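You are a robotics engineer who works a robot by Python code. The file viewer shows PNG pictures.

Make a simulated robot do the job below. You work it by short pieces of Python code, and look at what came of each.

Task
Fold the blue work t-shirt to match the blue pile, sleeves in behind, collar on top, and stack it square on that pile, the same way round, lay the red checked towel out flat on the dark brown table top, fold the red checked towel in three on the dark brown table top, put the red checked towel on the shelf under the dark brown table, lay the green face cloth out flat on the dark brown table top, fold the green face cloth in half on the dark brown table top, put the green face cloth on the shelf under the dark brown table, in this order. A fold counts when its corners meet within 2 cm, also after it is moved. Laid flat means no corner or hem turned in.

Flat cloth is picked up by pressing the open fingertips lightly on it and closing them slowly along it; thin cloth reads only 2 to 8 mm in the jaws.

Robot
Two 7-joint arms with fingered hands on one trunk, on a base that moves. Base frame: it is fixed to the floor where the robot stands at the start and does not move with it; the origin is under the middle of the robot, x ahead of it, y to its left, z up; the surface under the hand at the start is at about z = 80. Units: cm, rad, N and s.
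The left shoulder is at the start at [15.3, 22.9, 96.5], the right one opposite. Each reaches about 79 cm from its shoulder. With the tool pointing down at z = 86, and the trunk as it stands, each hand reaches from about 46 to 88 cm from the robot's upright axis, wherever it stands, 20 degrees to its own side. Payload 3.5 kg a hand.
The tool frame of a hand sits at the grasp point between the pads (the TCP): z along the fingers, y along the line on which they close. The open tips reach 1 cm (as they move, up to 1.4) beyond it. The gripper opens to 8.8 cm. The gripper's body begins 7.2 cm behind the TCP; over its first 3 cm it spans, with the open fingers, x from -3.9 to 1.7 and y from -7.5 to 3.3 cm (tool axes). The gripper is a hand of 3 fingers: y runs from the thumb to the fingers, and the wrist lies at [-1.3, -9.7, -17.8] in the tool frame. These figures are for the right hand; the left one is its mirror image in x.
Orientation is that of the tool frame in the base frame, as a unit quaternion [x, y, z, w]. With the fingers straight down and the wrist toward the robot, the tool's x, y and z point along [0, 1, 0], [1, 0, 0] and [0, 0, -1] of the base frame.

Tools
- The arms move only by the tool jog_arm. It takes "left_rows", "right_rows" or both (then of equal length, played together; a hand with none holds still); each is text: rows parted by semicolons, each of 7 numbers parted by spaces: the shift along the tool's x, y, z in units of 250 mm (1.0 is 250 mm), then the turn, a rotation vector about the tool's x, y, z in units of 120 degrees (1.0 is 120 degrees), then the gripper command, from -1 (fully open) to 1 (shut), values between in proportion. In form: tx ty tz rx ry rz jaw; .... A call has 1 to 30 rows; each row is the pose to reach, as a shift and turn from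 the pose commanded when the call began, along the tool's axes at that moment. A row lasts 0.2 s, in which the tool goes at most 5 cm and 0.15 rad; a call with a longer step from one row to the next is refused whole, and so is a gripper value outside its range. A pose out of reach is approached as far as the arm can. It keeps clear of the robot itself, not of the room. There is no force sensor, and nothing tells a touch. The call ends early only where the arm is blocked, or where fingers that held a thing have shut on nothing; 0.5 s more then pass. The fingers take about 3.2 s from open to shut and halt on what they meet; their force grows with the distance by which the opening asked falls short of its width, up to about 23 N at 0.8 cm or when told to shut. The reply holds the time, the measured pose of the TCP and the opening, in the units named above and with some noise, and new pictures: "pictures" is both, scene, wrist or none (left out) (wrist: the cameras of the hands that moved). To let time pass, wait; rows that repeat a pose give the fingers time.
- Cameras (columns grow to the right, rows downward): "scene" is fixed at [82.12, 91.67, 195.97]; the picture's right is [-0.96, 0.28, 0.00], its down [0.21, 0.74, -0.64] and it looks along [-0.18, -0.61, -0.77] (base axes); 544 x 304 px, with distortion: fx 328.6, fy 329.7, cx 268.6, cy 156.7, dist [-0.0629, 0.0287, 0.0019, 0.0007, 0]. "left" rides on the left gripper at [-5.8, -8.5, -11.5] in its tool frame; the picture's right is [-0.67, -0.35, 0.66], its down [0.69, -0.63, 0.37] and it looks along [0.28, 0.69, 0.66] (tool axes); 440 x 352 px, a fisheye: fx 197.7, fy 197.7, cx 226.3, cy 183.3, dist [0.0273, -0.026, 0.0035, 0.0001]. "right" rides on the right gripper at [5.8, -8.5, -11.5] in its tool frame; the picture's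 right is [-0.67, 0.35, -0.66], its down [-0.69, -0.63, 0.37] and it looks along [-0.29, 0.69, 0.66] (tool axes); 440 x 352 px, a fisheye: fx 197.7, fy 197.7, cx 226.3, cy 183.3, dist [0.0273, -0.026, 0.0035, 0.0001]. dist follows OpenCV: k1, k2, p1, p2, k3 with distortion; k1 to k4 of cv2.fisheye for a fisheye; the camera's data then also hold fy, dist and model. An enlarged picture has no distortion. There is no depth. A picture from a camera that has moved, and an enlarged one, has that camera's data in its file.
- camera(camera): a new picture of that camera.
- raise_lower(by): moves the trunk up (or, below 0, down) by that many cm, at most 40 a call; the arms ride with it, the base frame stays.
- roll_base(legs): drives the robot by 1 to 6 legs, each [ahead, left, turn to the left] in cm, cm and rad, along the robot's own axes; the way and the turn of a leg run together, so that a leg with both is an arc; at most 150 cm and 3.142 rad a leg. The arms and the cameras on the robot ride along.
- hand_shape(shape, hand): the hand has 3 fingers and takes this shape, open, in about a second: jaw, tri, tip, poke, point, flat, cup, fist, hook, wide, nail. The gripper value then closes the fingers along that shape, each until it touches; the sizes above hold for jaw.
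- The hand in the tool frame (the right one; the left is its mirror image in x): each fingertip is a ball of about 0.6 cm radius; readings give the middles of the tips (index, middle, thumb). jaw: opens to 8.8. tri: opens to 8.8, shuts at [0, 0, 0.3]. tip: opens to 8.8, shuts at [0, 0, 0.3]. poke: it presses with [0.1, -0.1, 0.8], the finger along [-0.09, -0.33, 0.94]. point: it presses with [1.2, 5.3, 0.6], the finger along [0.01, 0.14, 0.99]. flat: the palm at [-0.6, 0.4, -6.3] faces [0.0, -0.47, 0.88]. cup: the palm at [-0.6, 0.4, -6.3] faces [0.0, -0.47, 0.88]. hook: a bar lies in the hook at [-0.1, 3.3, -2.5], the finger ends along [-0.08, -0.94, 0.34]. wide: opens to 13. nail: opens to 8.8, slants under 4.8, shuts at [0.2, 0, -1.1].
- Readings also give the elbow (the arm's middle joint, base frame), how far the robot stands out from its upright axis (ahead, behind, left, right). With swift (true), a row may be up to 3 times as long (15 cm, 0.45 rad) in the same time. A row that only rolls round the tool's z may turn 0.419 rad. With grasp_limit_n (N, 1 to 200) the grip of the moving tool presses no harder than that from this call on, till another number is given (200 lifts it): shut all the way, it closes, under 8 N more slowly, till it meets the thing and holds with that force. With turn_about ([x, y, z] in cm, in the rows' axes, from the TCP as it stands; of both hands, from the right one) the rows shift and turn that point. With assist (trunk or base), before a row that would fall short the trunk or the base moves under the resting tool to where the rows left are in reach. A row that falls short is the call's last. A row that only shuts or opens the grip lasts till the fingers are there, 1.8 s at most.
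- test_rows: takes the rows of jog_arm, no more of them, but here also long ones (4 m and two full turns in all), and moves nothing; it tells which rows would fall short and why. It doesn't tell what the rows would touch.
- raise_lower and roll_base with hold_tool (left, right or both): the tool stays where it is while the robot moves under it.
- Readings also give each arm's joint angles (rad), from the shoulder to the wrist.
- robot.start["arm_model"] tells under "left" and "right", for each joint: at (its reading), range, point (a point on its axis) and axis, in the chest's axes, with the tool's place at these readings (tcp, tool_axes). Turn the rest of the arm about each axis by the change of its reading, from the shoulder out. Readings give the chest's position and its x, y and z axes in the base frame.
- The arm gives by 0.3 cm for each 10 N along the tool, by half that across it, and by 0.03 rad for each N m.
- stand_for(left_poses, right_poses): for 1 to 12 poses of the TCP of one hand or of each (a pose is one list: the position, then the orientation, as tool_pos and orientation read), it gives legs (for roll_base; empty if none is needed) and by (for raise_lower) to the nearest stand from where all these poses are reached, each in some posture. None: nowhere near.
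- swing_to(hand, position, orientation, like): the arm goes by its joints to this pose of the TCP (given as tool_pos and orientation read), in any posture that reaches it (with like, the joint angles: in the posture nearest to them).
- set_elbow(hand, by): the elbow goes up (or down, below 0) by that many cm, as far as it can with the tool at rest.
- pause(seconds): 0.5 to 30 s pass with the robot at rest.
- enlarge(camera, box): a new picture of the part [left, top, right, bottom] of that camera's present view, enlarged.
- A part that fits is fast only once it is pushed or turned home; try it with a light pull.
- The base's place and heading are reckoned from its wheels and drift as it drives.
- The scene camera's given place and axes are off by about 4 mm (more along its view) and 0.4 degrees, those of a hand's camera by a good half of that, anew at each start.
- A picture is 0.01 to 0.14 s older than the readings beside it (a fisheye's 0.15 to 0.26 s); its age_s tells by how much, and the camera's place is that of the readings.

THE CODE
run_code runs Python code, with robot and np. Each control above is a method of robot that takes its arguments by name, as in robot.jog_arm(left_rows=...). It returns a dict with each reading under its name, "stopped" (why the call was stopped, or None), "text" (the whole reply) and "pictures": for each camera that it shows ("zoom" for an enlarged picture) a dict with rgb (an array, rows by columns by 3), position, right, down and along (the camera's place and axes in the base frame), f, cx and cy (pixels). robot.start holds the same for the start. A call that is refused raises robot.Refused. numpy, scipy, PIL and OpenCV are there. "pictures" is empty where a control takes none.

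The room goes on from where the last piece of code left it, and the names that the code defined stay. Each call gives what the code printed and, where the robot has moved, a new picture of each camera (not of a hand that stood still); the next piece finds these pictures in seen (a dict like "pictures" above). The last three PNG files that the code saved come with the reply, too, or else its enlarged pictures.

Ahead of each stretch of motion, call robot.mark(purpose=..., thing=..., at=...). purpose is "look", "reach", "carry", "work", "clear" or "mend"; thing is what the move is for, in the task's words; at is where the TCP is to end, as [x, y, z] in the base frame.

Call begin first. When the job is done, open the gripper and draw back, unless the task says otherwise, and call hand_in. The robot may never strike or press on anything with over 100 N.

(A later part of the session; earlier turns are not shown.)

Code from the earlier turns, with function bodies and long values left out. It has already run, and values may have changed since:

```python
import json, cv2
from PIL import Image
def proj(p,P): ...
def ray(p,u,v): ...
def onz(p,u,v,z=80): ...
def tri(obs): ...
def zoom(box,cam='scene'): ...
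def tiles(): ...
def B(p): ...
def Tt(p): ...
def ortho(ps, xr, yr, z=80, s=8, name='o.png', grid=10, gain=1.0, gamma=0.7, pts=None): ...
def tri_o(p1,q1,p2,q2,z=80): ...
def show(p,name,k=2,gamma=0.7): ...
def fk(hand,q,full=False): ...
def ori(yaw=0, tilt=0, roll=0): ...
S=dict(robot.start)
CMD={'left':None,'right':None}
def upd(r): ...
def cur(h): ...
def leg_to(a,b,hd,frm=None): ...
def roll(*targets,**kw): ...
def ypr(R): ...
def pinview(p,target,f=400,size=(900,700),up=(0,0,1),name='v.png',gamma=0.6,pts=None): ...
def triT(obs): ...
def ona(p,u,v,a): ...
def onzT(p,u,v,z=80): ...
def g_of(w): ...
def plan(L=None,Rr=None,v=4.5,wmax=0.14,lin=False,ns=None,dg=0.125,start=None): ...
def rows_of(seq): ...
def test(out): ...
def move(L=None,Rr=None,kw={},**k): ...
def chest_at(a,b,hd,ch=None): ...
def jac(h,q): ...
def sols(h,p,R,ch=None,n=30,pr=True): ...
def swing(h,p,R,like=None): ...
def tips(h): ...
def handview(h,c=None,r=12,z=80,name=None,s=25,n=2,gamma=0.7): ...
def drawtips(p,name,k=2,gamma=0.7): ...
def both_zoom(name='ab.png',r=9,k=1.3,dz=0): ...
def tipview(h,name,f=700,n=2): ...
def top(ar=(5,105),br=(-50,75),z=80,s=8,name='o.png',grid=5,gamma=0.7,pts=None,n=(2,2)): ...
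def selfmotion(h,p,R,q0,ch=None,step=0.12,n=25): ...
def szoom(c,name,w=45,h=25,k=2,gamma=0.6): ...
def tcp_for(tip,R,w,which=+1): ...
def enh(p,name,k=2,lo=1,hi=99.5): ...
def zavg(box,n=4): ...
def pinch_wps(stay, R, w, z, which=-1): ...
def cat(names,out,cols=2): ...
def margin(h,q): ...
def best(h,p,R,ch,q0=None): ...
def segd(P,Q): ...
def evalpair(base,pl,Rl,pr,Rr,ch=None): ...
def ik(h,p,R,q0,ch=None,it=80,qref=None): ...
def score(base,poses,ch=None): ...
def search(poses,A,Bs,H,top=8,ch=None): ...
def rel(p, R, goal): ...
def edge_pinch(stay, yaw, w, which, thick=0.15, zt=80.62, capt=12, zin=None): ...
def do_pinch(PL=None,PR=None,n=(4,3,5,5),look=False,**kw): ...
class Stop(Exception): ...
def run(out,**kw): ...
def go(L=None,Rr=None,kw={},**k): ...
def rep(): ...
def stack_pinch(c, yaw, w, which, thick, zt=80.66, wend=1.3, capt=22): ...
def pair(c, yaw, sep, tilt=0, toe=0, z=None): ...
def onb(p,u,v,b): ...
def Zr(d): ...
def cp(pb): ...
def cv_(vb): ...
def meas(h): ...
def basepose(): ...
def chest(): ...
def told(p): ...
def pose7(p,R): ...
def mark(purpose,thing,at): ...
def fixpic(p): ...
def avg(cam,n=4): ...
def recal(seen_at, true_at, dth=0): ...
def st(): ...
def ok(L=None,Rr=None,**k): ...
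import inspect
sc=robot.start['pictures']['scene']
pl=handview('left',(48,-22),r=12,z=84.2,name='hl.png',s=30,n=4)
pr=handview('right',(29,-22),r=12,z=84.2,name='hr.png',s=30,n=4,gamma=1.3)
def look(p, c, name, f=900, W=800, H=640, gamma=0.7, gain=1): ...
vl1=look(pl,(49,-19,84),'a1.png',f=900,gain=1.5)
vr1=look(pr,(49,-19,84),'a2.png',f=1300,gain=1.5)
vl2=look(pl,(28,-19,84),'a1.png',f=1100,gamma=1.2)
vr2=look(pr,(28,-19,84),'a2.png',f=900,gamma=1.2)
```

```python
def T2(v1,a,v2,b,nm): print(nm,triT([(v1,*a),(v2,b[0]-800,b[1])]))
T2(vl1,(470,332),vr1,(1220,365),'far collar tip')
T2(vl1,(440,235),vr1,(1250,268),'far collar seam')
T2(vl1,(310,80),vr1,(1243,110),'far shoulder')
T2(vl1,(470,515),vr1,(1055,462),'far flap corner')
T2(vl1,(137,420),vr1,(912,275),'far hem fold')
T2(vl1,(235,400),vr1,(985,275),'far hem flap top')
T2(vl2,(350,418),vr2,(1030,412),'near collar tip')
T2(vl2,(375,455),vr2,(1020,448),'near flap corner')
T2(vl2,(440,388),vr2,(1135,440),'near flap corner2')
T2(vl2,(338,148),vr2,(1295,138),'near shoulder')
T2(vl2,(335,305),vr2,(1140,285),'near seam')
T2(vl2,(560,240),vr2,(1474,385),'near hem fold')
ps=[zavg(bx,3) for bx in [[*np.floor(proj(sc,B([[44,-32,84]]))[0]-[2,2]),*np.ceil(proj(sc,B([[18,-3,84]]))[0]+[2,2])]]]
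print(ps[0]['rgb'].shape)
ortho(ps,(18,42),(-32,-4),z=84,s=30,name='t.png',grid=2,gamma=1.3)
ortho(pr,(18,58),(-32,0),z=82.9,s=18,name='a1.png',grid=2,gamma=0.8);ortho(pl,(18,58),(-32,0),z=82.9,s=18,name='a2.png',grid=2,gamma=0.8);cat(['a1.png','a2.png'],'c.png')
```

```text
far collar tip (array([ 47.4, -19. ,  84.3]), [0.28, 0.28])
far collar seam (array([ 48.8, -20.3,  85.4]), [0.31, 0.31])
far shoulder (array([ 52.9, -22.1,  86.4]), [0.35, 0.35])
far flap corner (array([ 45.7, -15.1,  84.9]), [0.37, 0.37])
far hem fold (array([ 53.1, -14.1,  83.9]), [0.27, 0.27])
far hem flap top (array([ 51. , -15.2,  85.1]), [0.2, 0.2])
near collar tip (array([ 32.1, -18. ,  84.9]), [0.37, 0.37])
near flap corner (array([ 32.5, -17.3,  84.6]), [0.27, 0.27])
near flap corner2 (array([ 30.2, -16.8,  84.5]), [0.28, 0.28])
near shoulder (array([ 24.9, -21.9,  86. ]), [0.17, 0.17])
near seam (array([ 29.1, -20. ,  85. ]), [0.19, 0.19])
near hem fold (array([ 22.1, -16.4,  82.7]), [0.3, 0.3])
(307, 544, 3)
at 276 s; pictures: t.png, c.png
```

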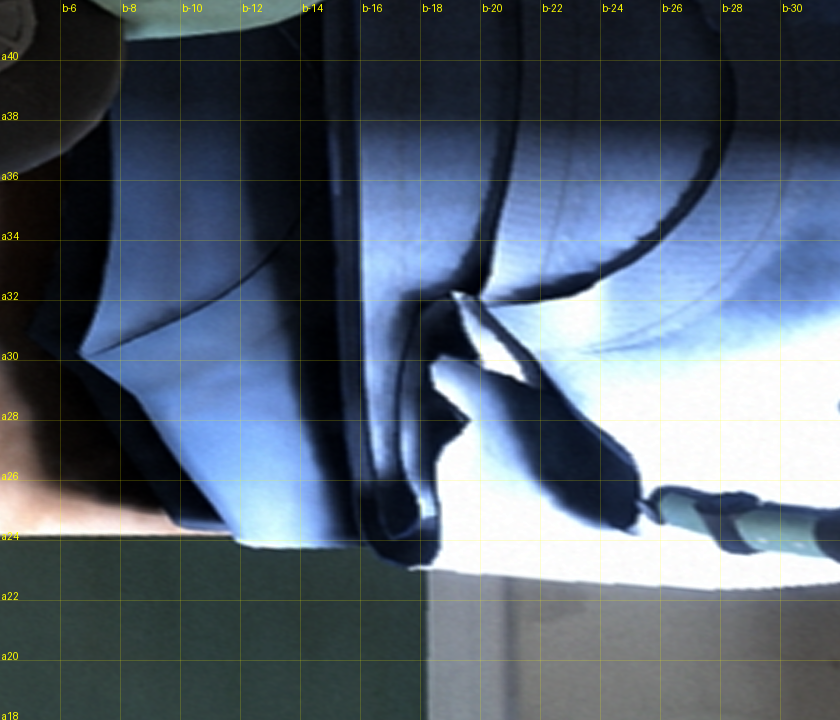

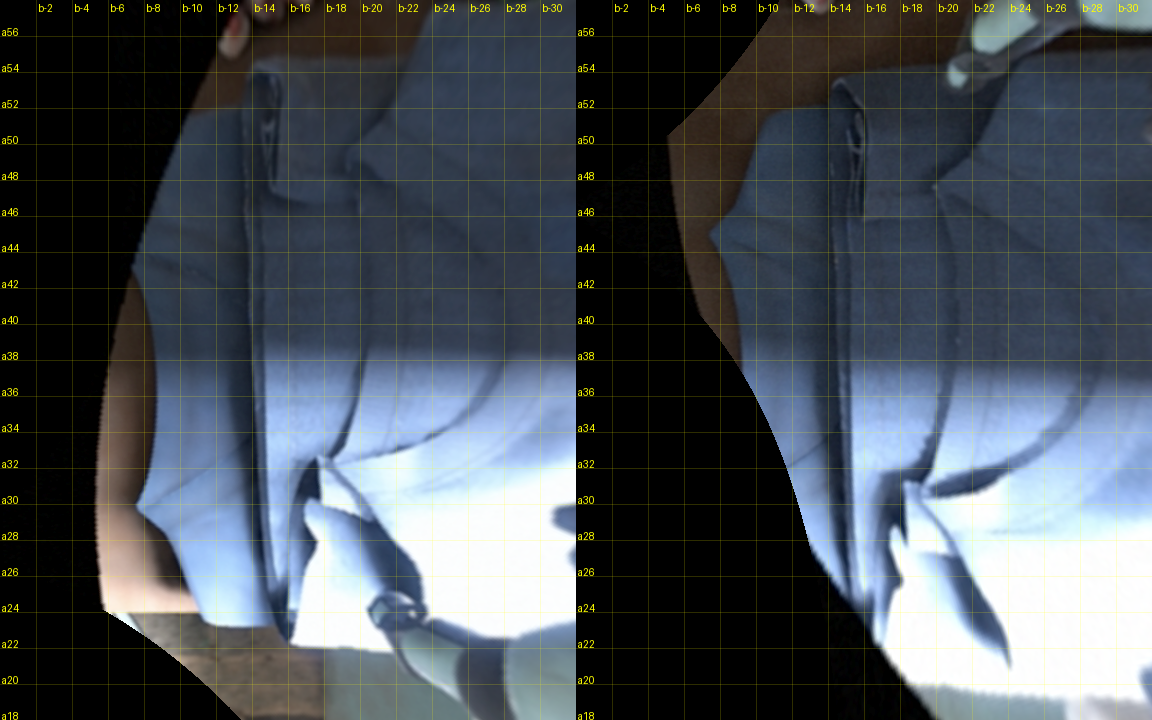

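```python
def thumb_at(t,yaw,tilt,w):
    R=ori(yaw,tilt);return (tcp_for(t,R,w,-1),R,w)
TL=np.array([49.9,-19.2]);TR=np.array([27.3,-19.0])
go([thumb_at([*TL,87],-104,5,4.6),thumb_at([*TL,84.45],-104,5,4.6)],[thumb_at([*TR,87],-68,5,4.6),thumb_at([*TR,84.45],-68,5,4.6)],ns=[2,3])
rep()
tipview('left','tl.png');tipview('right','tr.png');cat(['tl.png','tr.png'],'c.png')
```

```text
5 rows; err {'left': array([-0.11,  0.13,  0.59]), 'right': array([-0.15,  0.2 ,  0.53])} w {'left': 4.39, 'right': 4.66}
   left [ 49.09 -21.87  85.54] cmd z 84.95 ytr [-104.2    5.     0.2] tipz [85.46 85.51 85.11] [[-0.5, 2.76, 0.32], [0.88, 2.83, 0.28], [0.08, -2.57, 0.21]] w 4.39
   right [ 28.23 -21.48  85.48] cmd z 84.95 ytr [-67.9   5.1   0.3] tipz [85.36 85.46 85.01] [[0.52, 2.98, 0.39], [-0.91, 3.02, 0.28], [0.09, -2.91, 0.21]] w 4.66
at 277 s; pictures: scene, right, left, c.png
```

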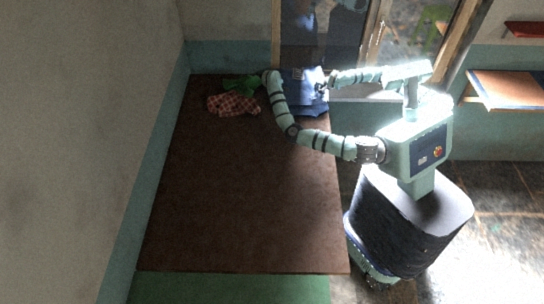

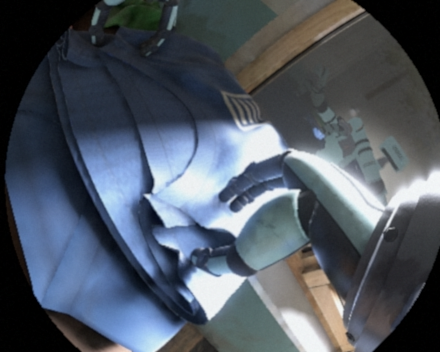

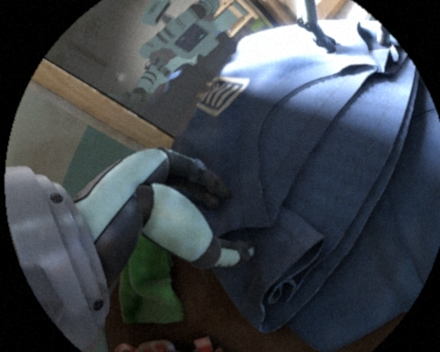

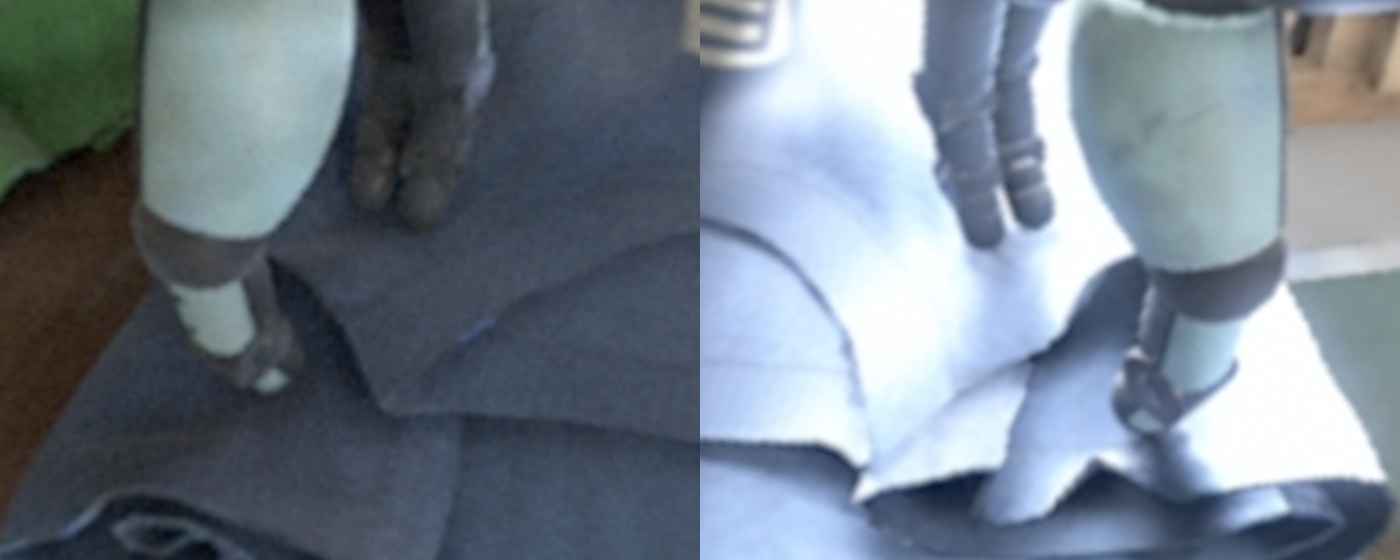

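```python
CAMO={'left':np.array([-5.8,-8.5,-11.5]),'right':np.array([5.8,-8.5,-11.5])}
def now(h,n=3):
    p=avg(h,n);R=meas(h)[1];return Tt(p['position'])-R@CAMO[h]
for h in('left','right'): print(h,now(h).round(2),meas(h)[0].round(2),CMD[h][0].round(2))
print(S['chest position'],S['chest axes'],S['trunk travel left (down, up)'])
tipview('left','tl.png');tipview('right','tr.png');cat(['tl.png','tr.png'],'c.png')
```

```text
left [ 49.14 -21.81  85.5 ] [ 49.09 -21.87  85.54] [ 49.2  -22.    84.95]
right [ 28.25 -21.45  85.34] [ 28.23 -21.48  85.48] [ 28.38 -21.68  84.95]
[-2.15, 17.76, 95.23] [[0.2855, -0.8661, -0.4104], [0.9496, 0.3134, -0.0005], [0.1291, -0.3896, 0.9119]] [-5.3, 40.1]
at 277 s; pictures: c.png
```

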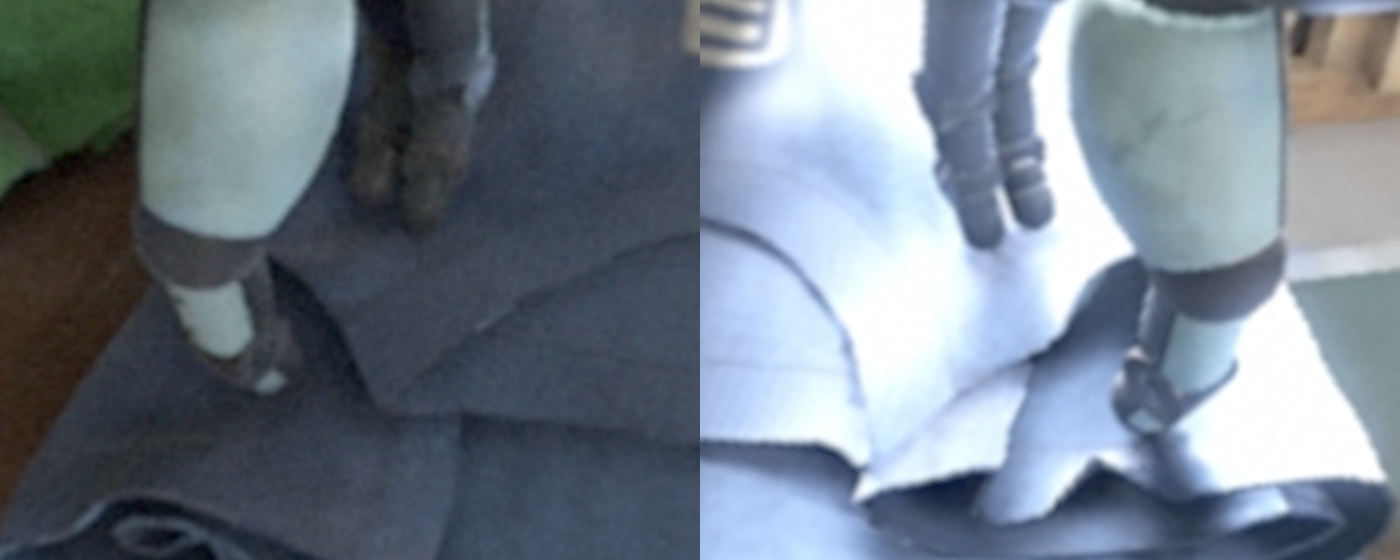

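```python
mark('reach','blue work t-shirt',(38.5,-19.8,85.3))
L=[thumb_at([*TL,84.9],-104,2.5,4.5),thumb_at([*TL,84.9],-104,3,2.4),thumb_at([*TL,84.95],-104,5,0.0)]
R_=[thumb_at([*TR,84.85],-68,2.5,4.5),thumb_at([*TR,84.85],-68,3,2.4),thumb_at([*TR,84.9],-68,5,0.0)]
go(L,R_,ns=[1,5,6],lin=True,kw=dict(grasp_limit_n=10))
rep()
tipview('left','tl.png');tipview('right','tr.png');cat(['tl.png','tr.png'],'c.png')
```

```text
12 rows; err {'left': array([0.02, 0.12, 0.21]), 'right': array([-0.07,  0.13,  0.23])} w {'left': 1.05, 'right': 1.12}
   left [ 49.77 -19.66  85.46] cmd z 85.25 ytr [-104.1    4.9   -0.2] tipz [85.28 85.29 85.49] [[-0.49, 0.88, 0.26], [0.91, 1.03, 0.26], [-0.14, -0.27, -0.05]] w 1.05
   right [ 27.45 -19.42  85.43] cmd z 85.20 ytr [-67.8   5.   -0.1] tipz [85.34 85.27 85.43] [[0.5, 0.92, 0.17], [-0.87, 1.19, 0.27], [0.12, -0.41, -0.04]] w 1.12
at 281 s; pictures: scene, right, left, c.png
```

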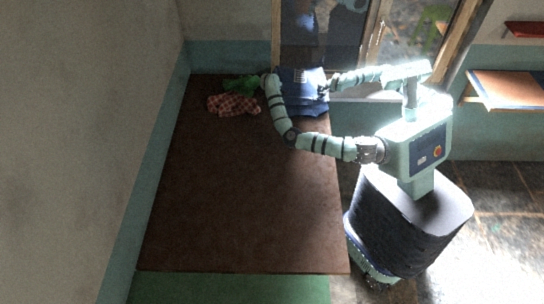

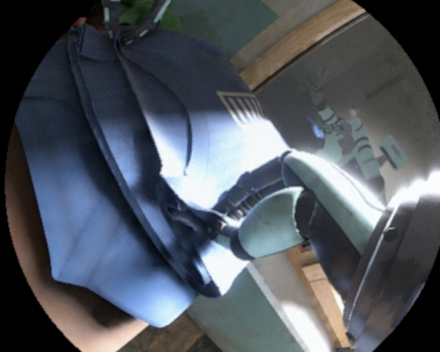

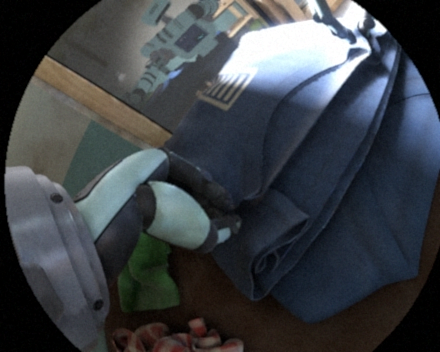

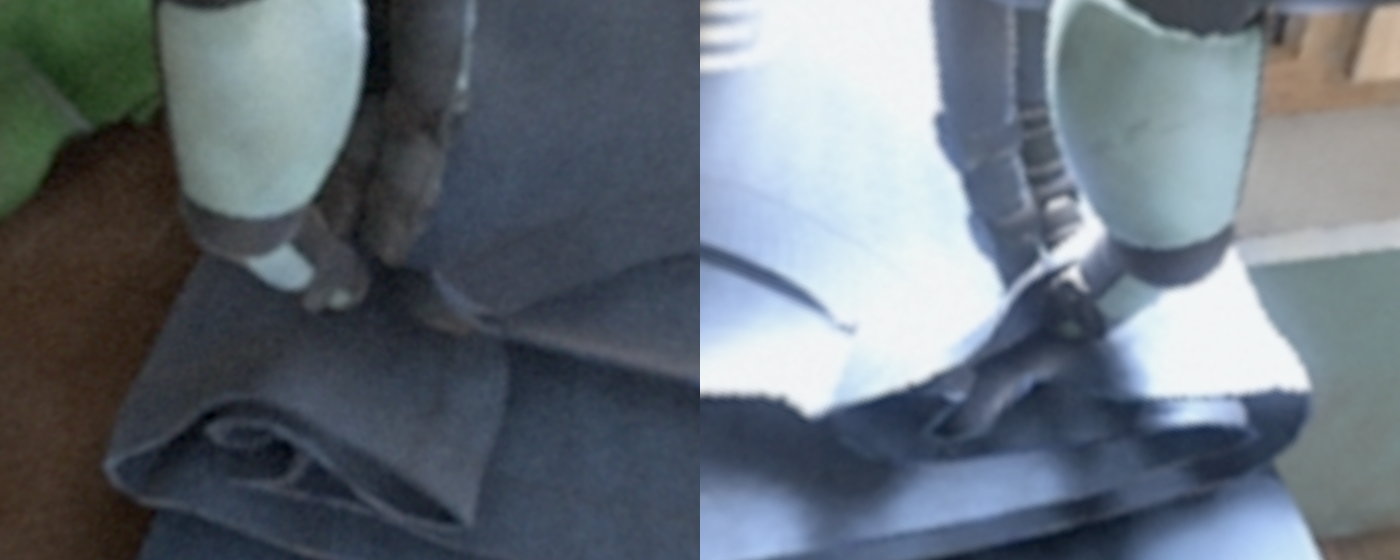

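```python
pl=avg('left',5);pr=avg('right',5)
look(pl,(49.8,-20,85.3),'a1.png',f=1100,gain=1.8);look(pr,(49.8,-20,85.3),'a2.png',f=1800,gain=1.8);cat(['a1.png','a2.png'],'c1.png')
look(pl,(27.5,-20,85.3),'a1.png',f=1600,gamma=1.1);look(pr,(27.5,-20,85.3),'a2.png',f=1100,gamma=1.1);cat(['a1.png','a2.png'],'c2.png')
ps=top((15,65),(-55,10),z=85,s=14,name='t.png',n=(1,2))
```

```text
at 287 s; pictures: c1.png, c2.png, t.png
```

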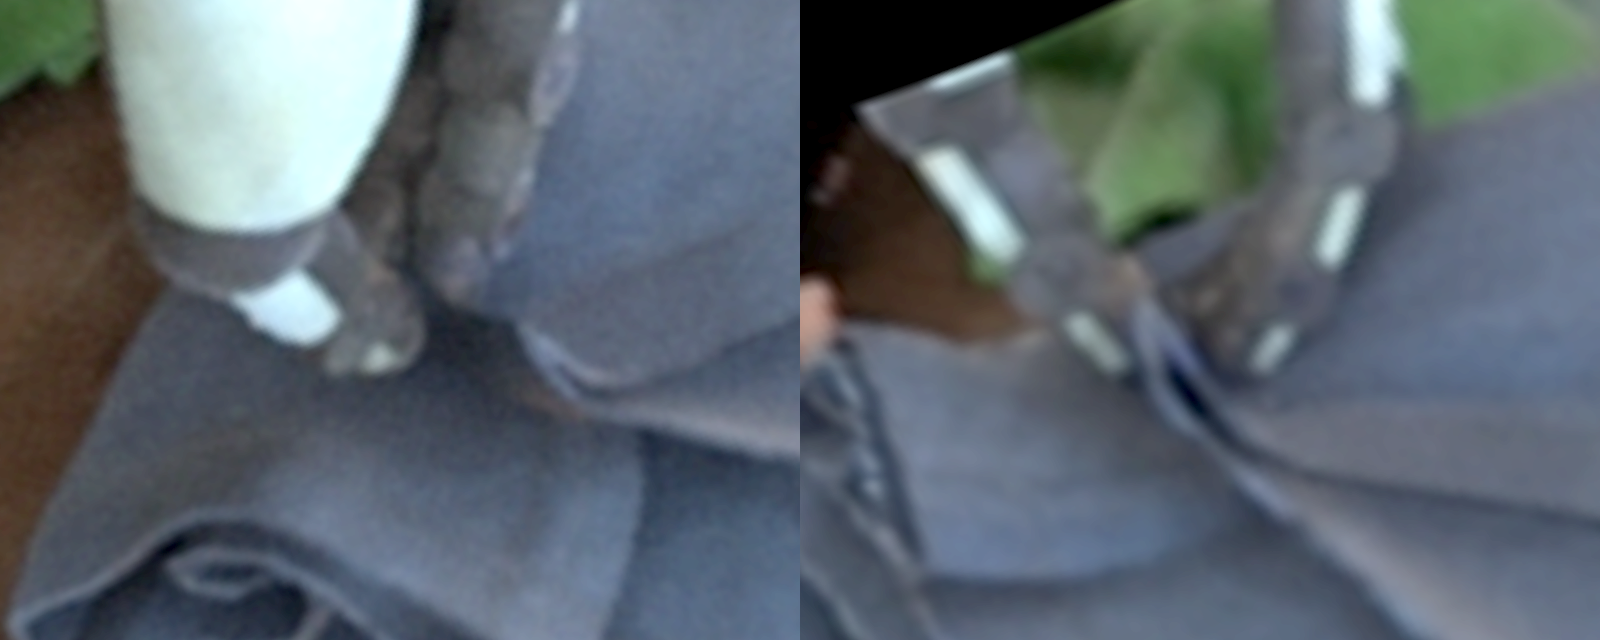

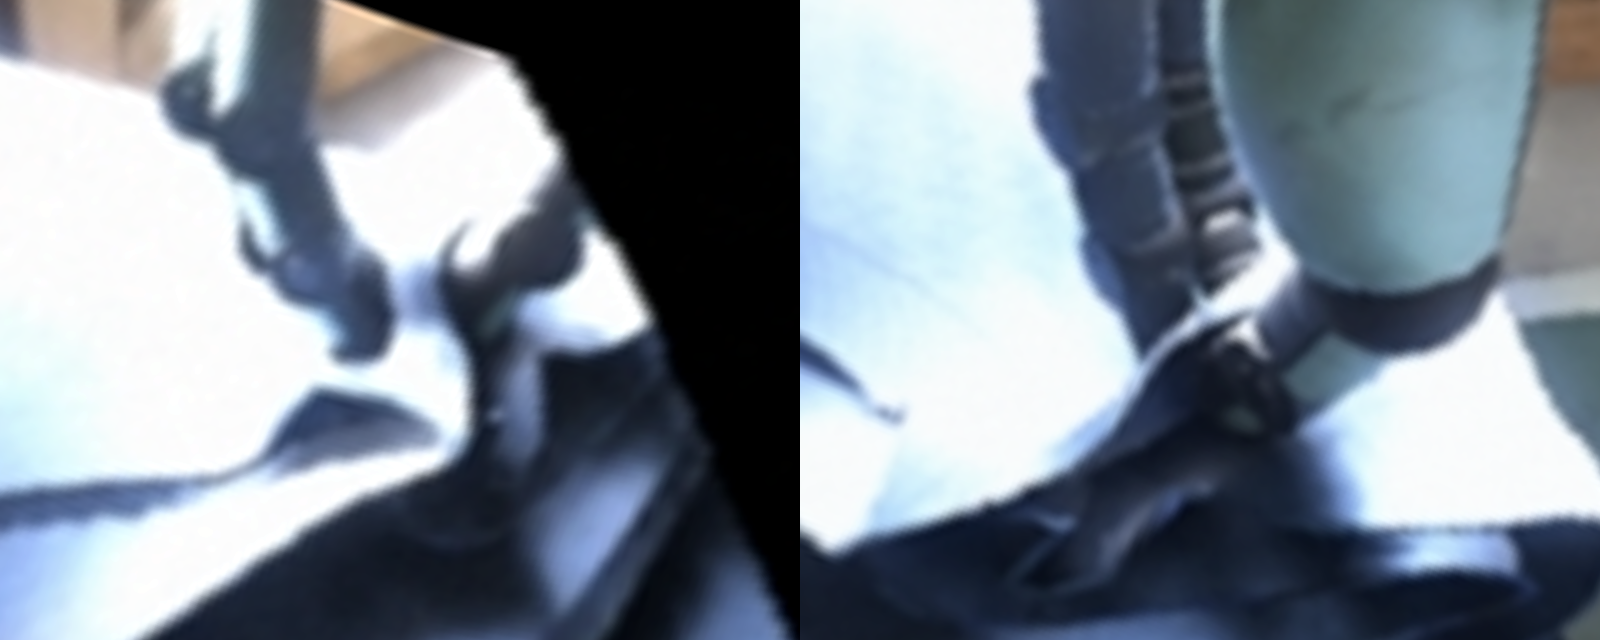

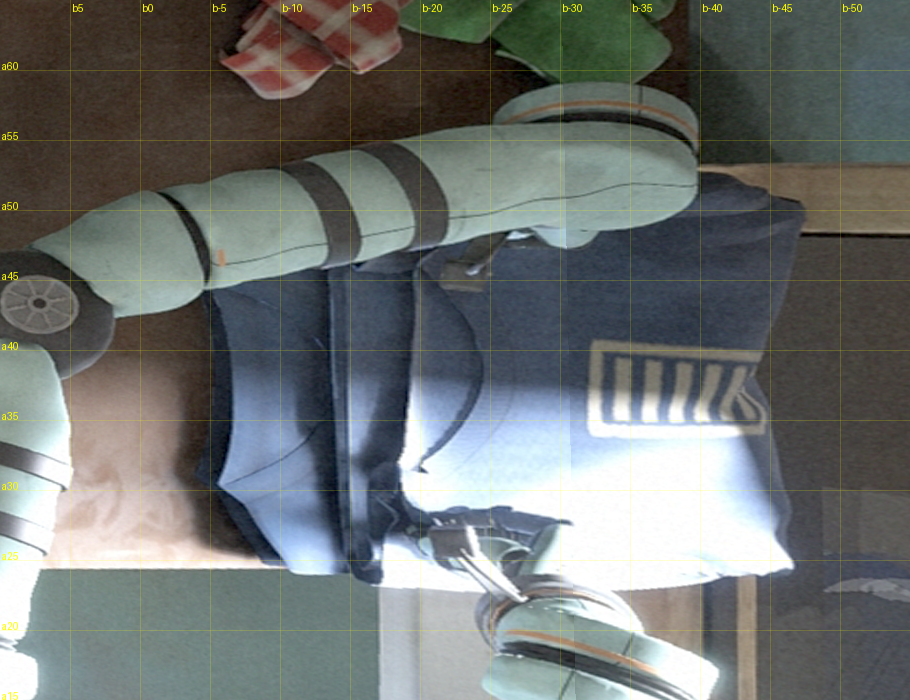

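```python
mark('work','blue work t-shirt',(37.6,-11,85.5))
go([((49.7,-19.3,87.0),ori(-103,3),None),((49.3,-16.5,88.0),ori(-102,0),None)],[((27.3,-19.1,87.0),ori(-69,3),None),((26.9,-16.3,88.0),ori(-70,0),None)],ns=[2,3])
rep()
pl=avg('left',1);pr=avg('right',1)
look(pl,(49.3,-17,86),'a1.png',f=700,gain=1.8);look(pr,(27,-17,86),'a2.png',f=700,gamma=1.0);cat(['a1.png','a2.png'],'c1.png')
look(pr,(49.3,-17,86),'a1.png',f=1200,gain=1.8);look(pl,(27,-17,86),'a2.png',f=1200,gamma=1.0);cat(['a1.png','a2.png'],'c2.png')
```

```text
5 rows; err {'left': array([-0.01,  0.09,  0.03]), 'right': array([-0.1 ,  0.07,  0.07])} w {'left': 0.75, 'right': 0.99}
   left [ 49.29 -16.41  88.03] cmd z 88.00 ytr [-1.022e+02  0.000e+00 -1.000e-01] tipz [87.71 87.87 88.08] [[-0.56, 0.82, 0.32], [0.8, 0.81, 0.16], [-0.14, -0.27, -0.05]] w 0.75
   right [ 26.8  -16.23  88.07] cmd z 88.00 ytr [-70.    0.1  -0. ] tipz [87.9  87.73 88.11] [[0.5, 0.92, 0.17], [-0.95, 1.0, 0.34], [0.12, -0.41, -0.04]] w 0.99
at 289 s; pictures: scene, right, left, c1.png, c2.png
```

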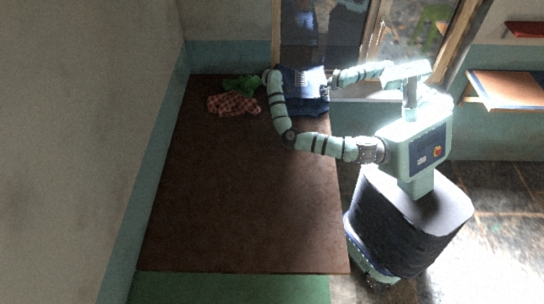

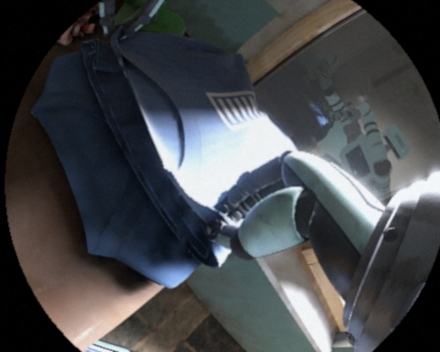

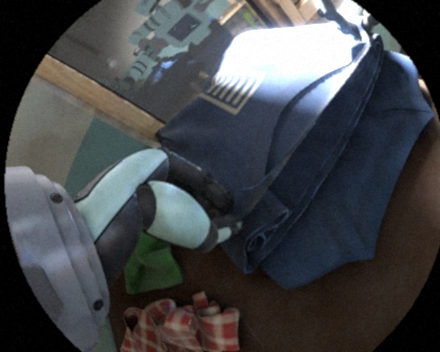

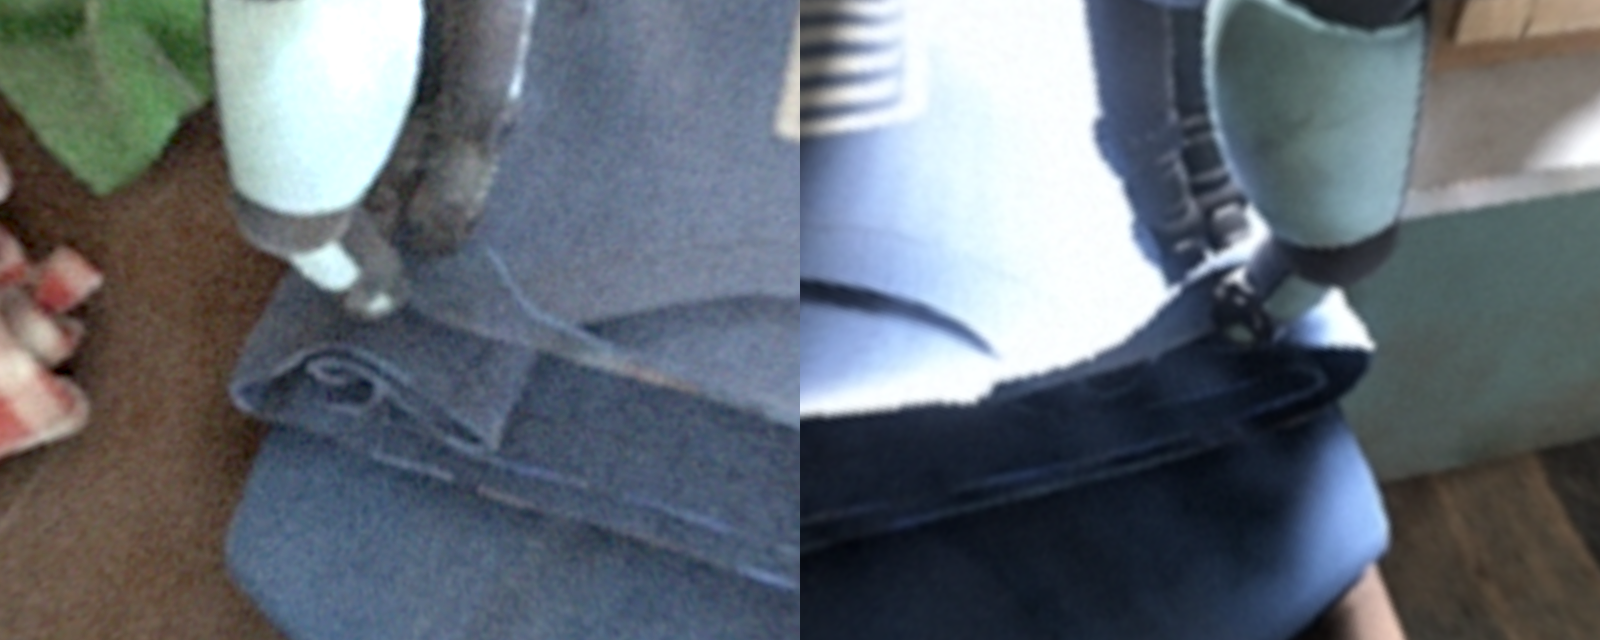

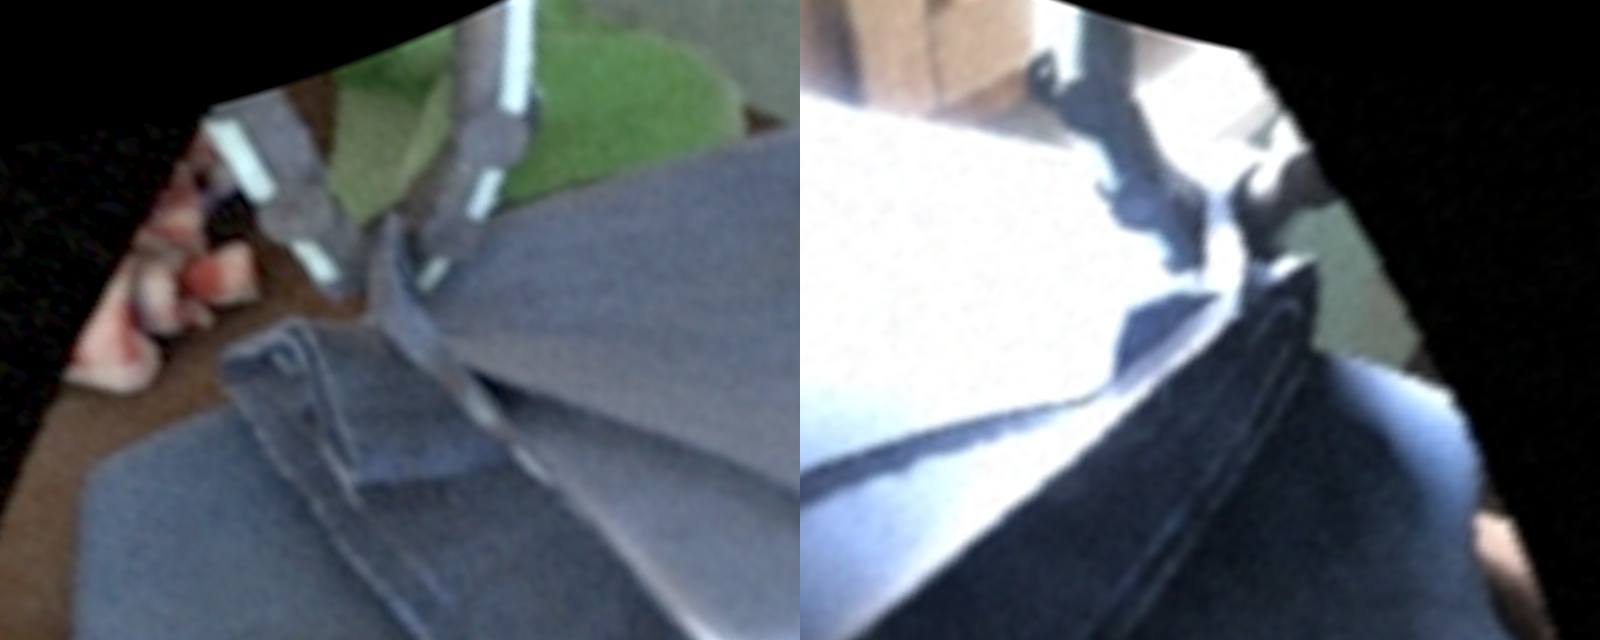

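```python
go([((48.7,-13,88.0),ori(-102,0),None),((48.5,-11.5,86.8),ori(-102,-3),None)],[((26.3,-12.8,88.0),ori(-70,0),None),((26.1,-11.3,86.8),ori(-70,-3),None)],ns=[3,2])
rep()
ps=top((15,65),(-55,10),z=85,s=14,name='t.png',n=(1,2))
pl=avg('left',2);pr=avg('right',2)
ortho(pr,(18,58),(-48,0),z=85,s=14,name='a1.png',grid=2,gamma=0.8);ortho(pl,(18,58),(-48,0),z=85,s=14,name='a2.png',grid=2,gamma=0.8);cat(['a1.png','a2.png'],'c.png')
```

```text
5 rows; err {'left': array([-0.03,  0.18,  0.07]), 'right': array([-0.03,  0.15,  0.12])} w {'left': 0.61, 'right': 0.99}
   left [ 48.47 -11.32  86.87] cmd z 86.80 ytr [-102.    -2.8    0. ] tipz [86.52 86.68 86.78] [[-0.53, 0.79, 0.31], [0.98, 0.73, 0.15], [-0.09, -0.39, 0.11]] w 0.61
   right [ 26.07 -11.15  86.92] cmd z 86.80 ytr [-69.9  -2.9  -0.1] tipz [86.7  86.53 86.98] [[0.5, 0.92, 0.17], [-0.95, 1.0, 0.34], [0.12, -0.41, -0.04]] w 0.99
at 295 s; pictures: scene, right, left, t.png, c.png
```

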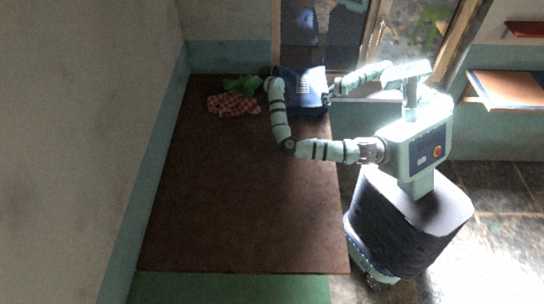

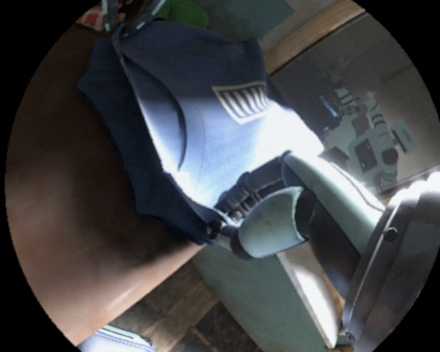

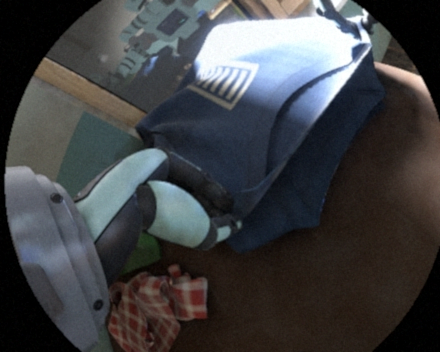

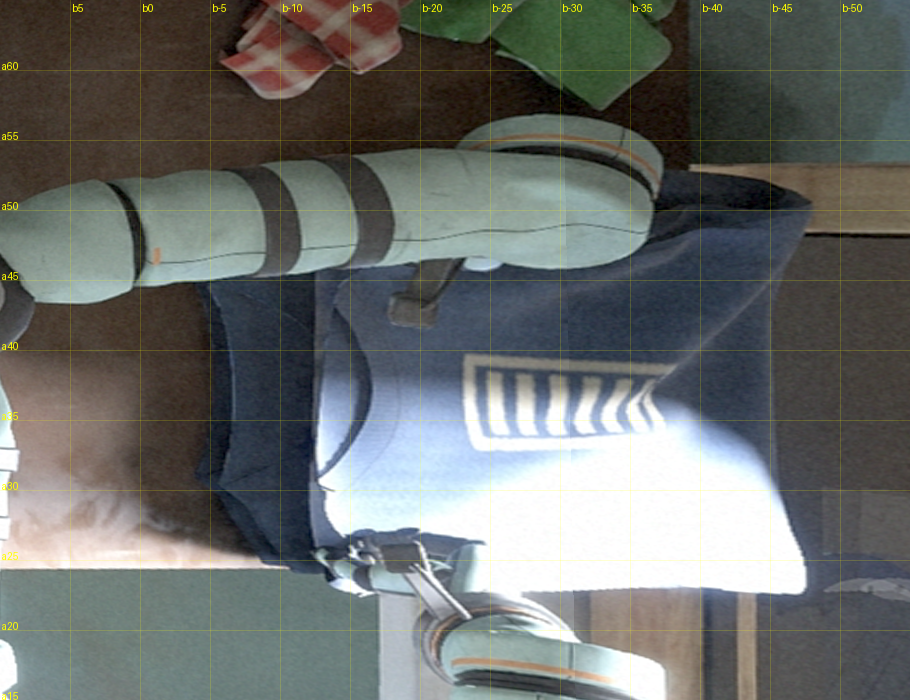

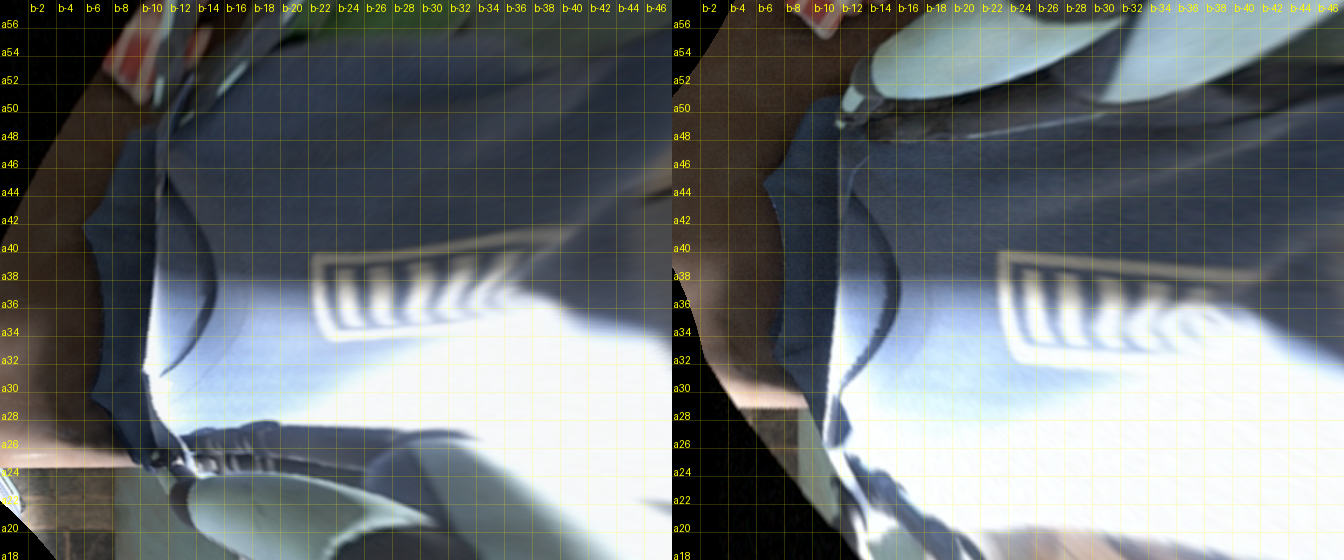

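```python
def fing_at(t,yaw,tilt,w):
    R=ori(yaw,tilt);return (tcp_for(t,R,w,+1),R,w)
FL=np.array([48.5,-11.6]);FR=np.array([26.6,-11.7])
go([((48.6,-10.7,85.9),ori(-102,-8),None)],[((26.3,-10.7,85.9),ori(-70,-8),None)],ns=[2])
mark('clear','blue work t-shirt',(37.6,-12,92))
go([fing_at([*FL,85.6],-102,-8,0.6),fing_at([*FL,85.6],-102,-10,4.5),fing_at([*FL,88],-102,-8,5),fing_at([FL[0],FL[1]-3,92],-100,0,5)],
   [fing_at([*FR,85.6],-70,-8,0.9),fing_at([*FR,85.6],-70,-10,4.5),fing_at([*FR,88],-70,-8,5),fing_at([FR[0]+1,FR[1]-3,92],-70,0,5)],ns=[1,6,2,2],lin=True)
rep()
ps=top((15,65),(-55,10),z=85,s=14,name='t.png',n=(1,2))
pl=avg('left',3);pr=avg('right',3)
vl=look(pl,(38,-25,85),'a1.png',f=480,gain=1.3);vr=look(pr,(38,-25,85),'a2.png',f=480,gain=1.3);cat(['a1.png','a2.png'],'c1.png')
```

```text
2 rows; err {'left': array([-0.01,  0.14,  0.09]), 'right': array([-0.03,  0.12,  0.11])} w {'left': 0.61, 'right': 0.99}
11 rows; err {'left': array([0.01, 0.19, 0.05]), 'right': array([-0.1 ,  0.14,  0.05])} w {'left': 4.83, 'right': 4.76}
   left [ 49.05 -11.34  92.3 ] cmd z 92.25 ytr [-100.1   -0.3    0.2] tipz [91.97 92.01 92.07] [[-0.46, 3.16, 0.31], [0.86, 3.14, 0.28], [0.1, -3.21, 0.25]] w 4.83
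   right [ 26.43 -11.63  92.3 ] cmd z 92.25 ytr [-69.9  -0.1  -0.3] tipz [91.94 91.9  92.07] [[0.47, 3.12, 0.35], [-0.88, 2.98, 0.4], [-0.12, -3.07, 0.24]] w 4.76
at 299 s; pictures: scene, right, left, t.png, c1.png
```

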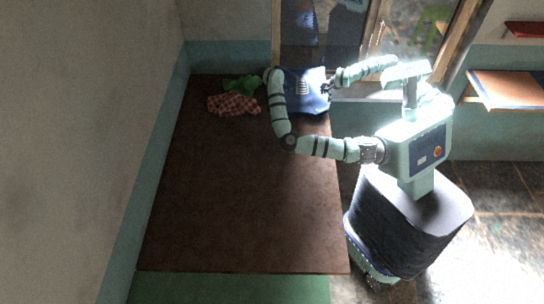

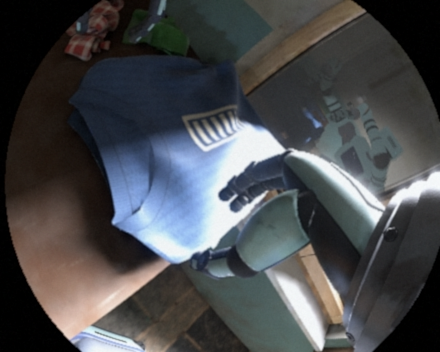

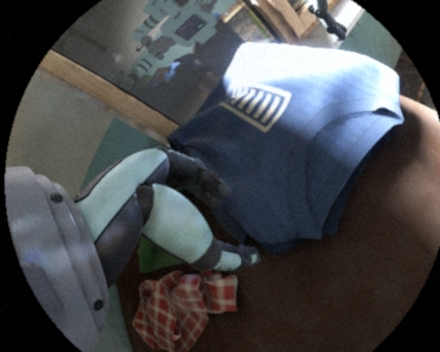

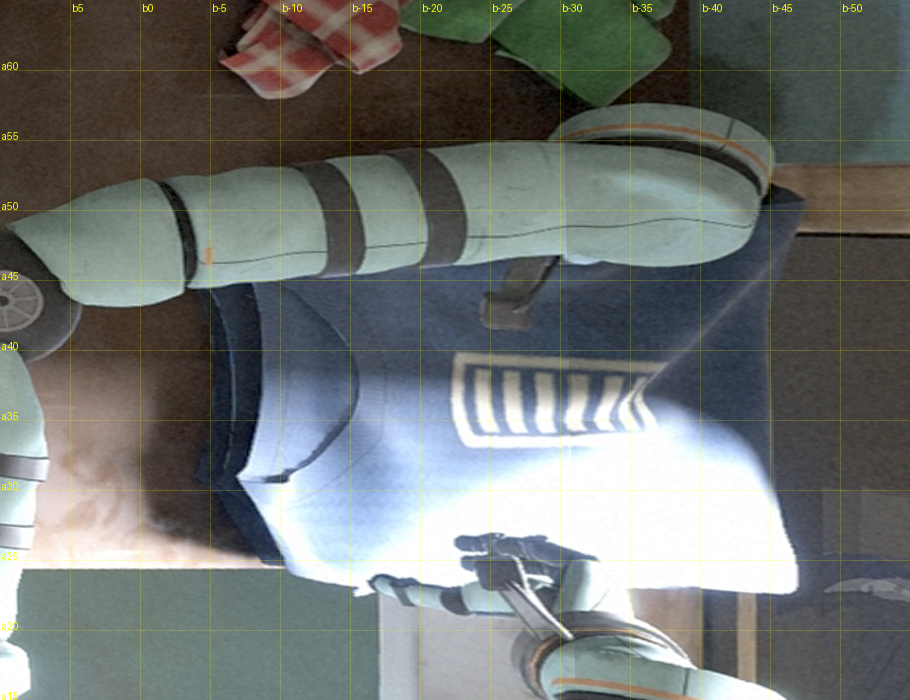

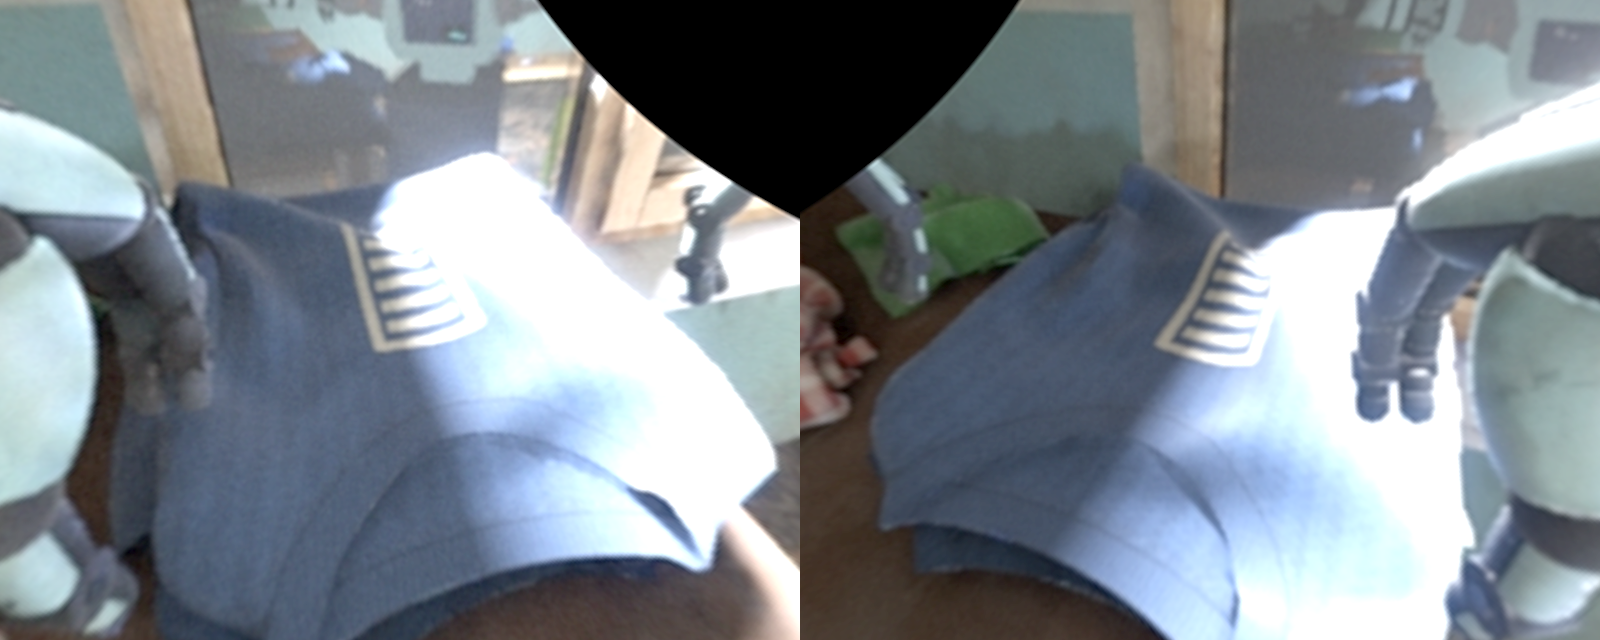

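```python
T2(vl,(185,182),vr,(1130,165),'far corner')
T2(vl,(343,224),vr,(1226,232),'print far')
T2(vl,(378,240),vr,(1258,250),'V')
T2(vl,(377,350),vr,(1157,345),'print top far')
T2(vl,(487,322),vr,(1256,366),'print top near')
sp=ps[2]
def fromortho(a,b,z): 
    u,v=proj(sc,B([[a,b,z]]))[0];return (sc,u,v)
print('far corner',triT([(vl,185,182),fromortho(50.5,-47.5,85)]))
print('near corner',triT([(vl,490,152),fromortho(23,-46.8,85)]))
print('mid fold',triT([(vr,500,208),fromortho(38,-45,85)]))
uv=proj(sc,B([[a,b,z] for a in (20,56) for b in (-48,-25) for z in (83,92)]));lo=uv.min(0);hi=uv.max(0)
p=zavg([lo[0],lo[1],hi[0],hi[1]],3);show(p,'z.png',2,0.9)
vl3=look(pl,(38,-38,87),'a1.png',f=900,gain=1.0,gamma=0.9);vr3=look(pr,(38,-38,87),'a2.png',f=900,gain=1.3);cat(['a1.png','a2.png'],'c1.png')
```

```text
far corner (array([ 50.4, -39.8,  89.4]), [0.41, 0.41])
print far (array([ 39.5, -34.9,  86.8]), [0.32, 0.32])
V (array([ 36.9, -34.9,  85.3]), [0.01, 0.01])
print top far (array([ 40. , -22.8,  84.4]), [0.33, 0.33])
print top near (array([ 33.3, -22. ,  85.6]), [0.4, 0.4])
far corner (array([ 50.6, -41.3,  89.3]), [0.06, 0.06])
near corner (array([ 24. , -42.1,  88.6]), [0.28, 0.28])
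mid fold (array([ 37. , -50.2,  82.1]), [0.88, 0.88])
at 299 s; pictures: z.png, c1.png
```

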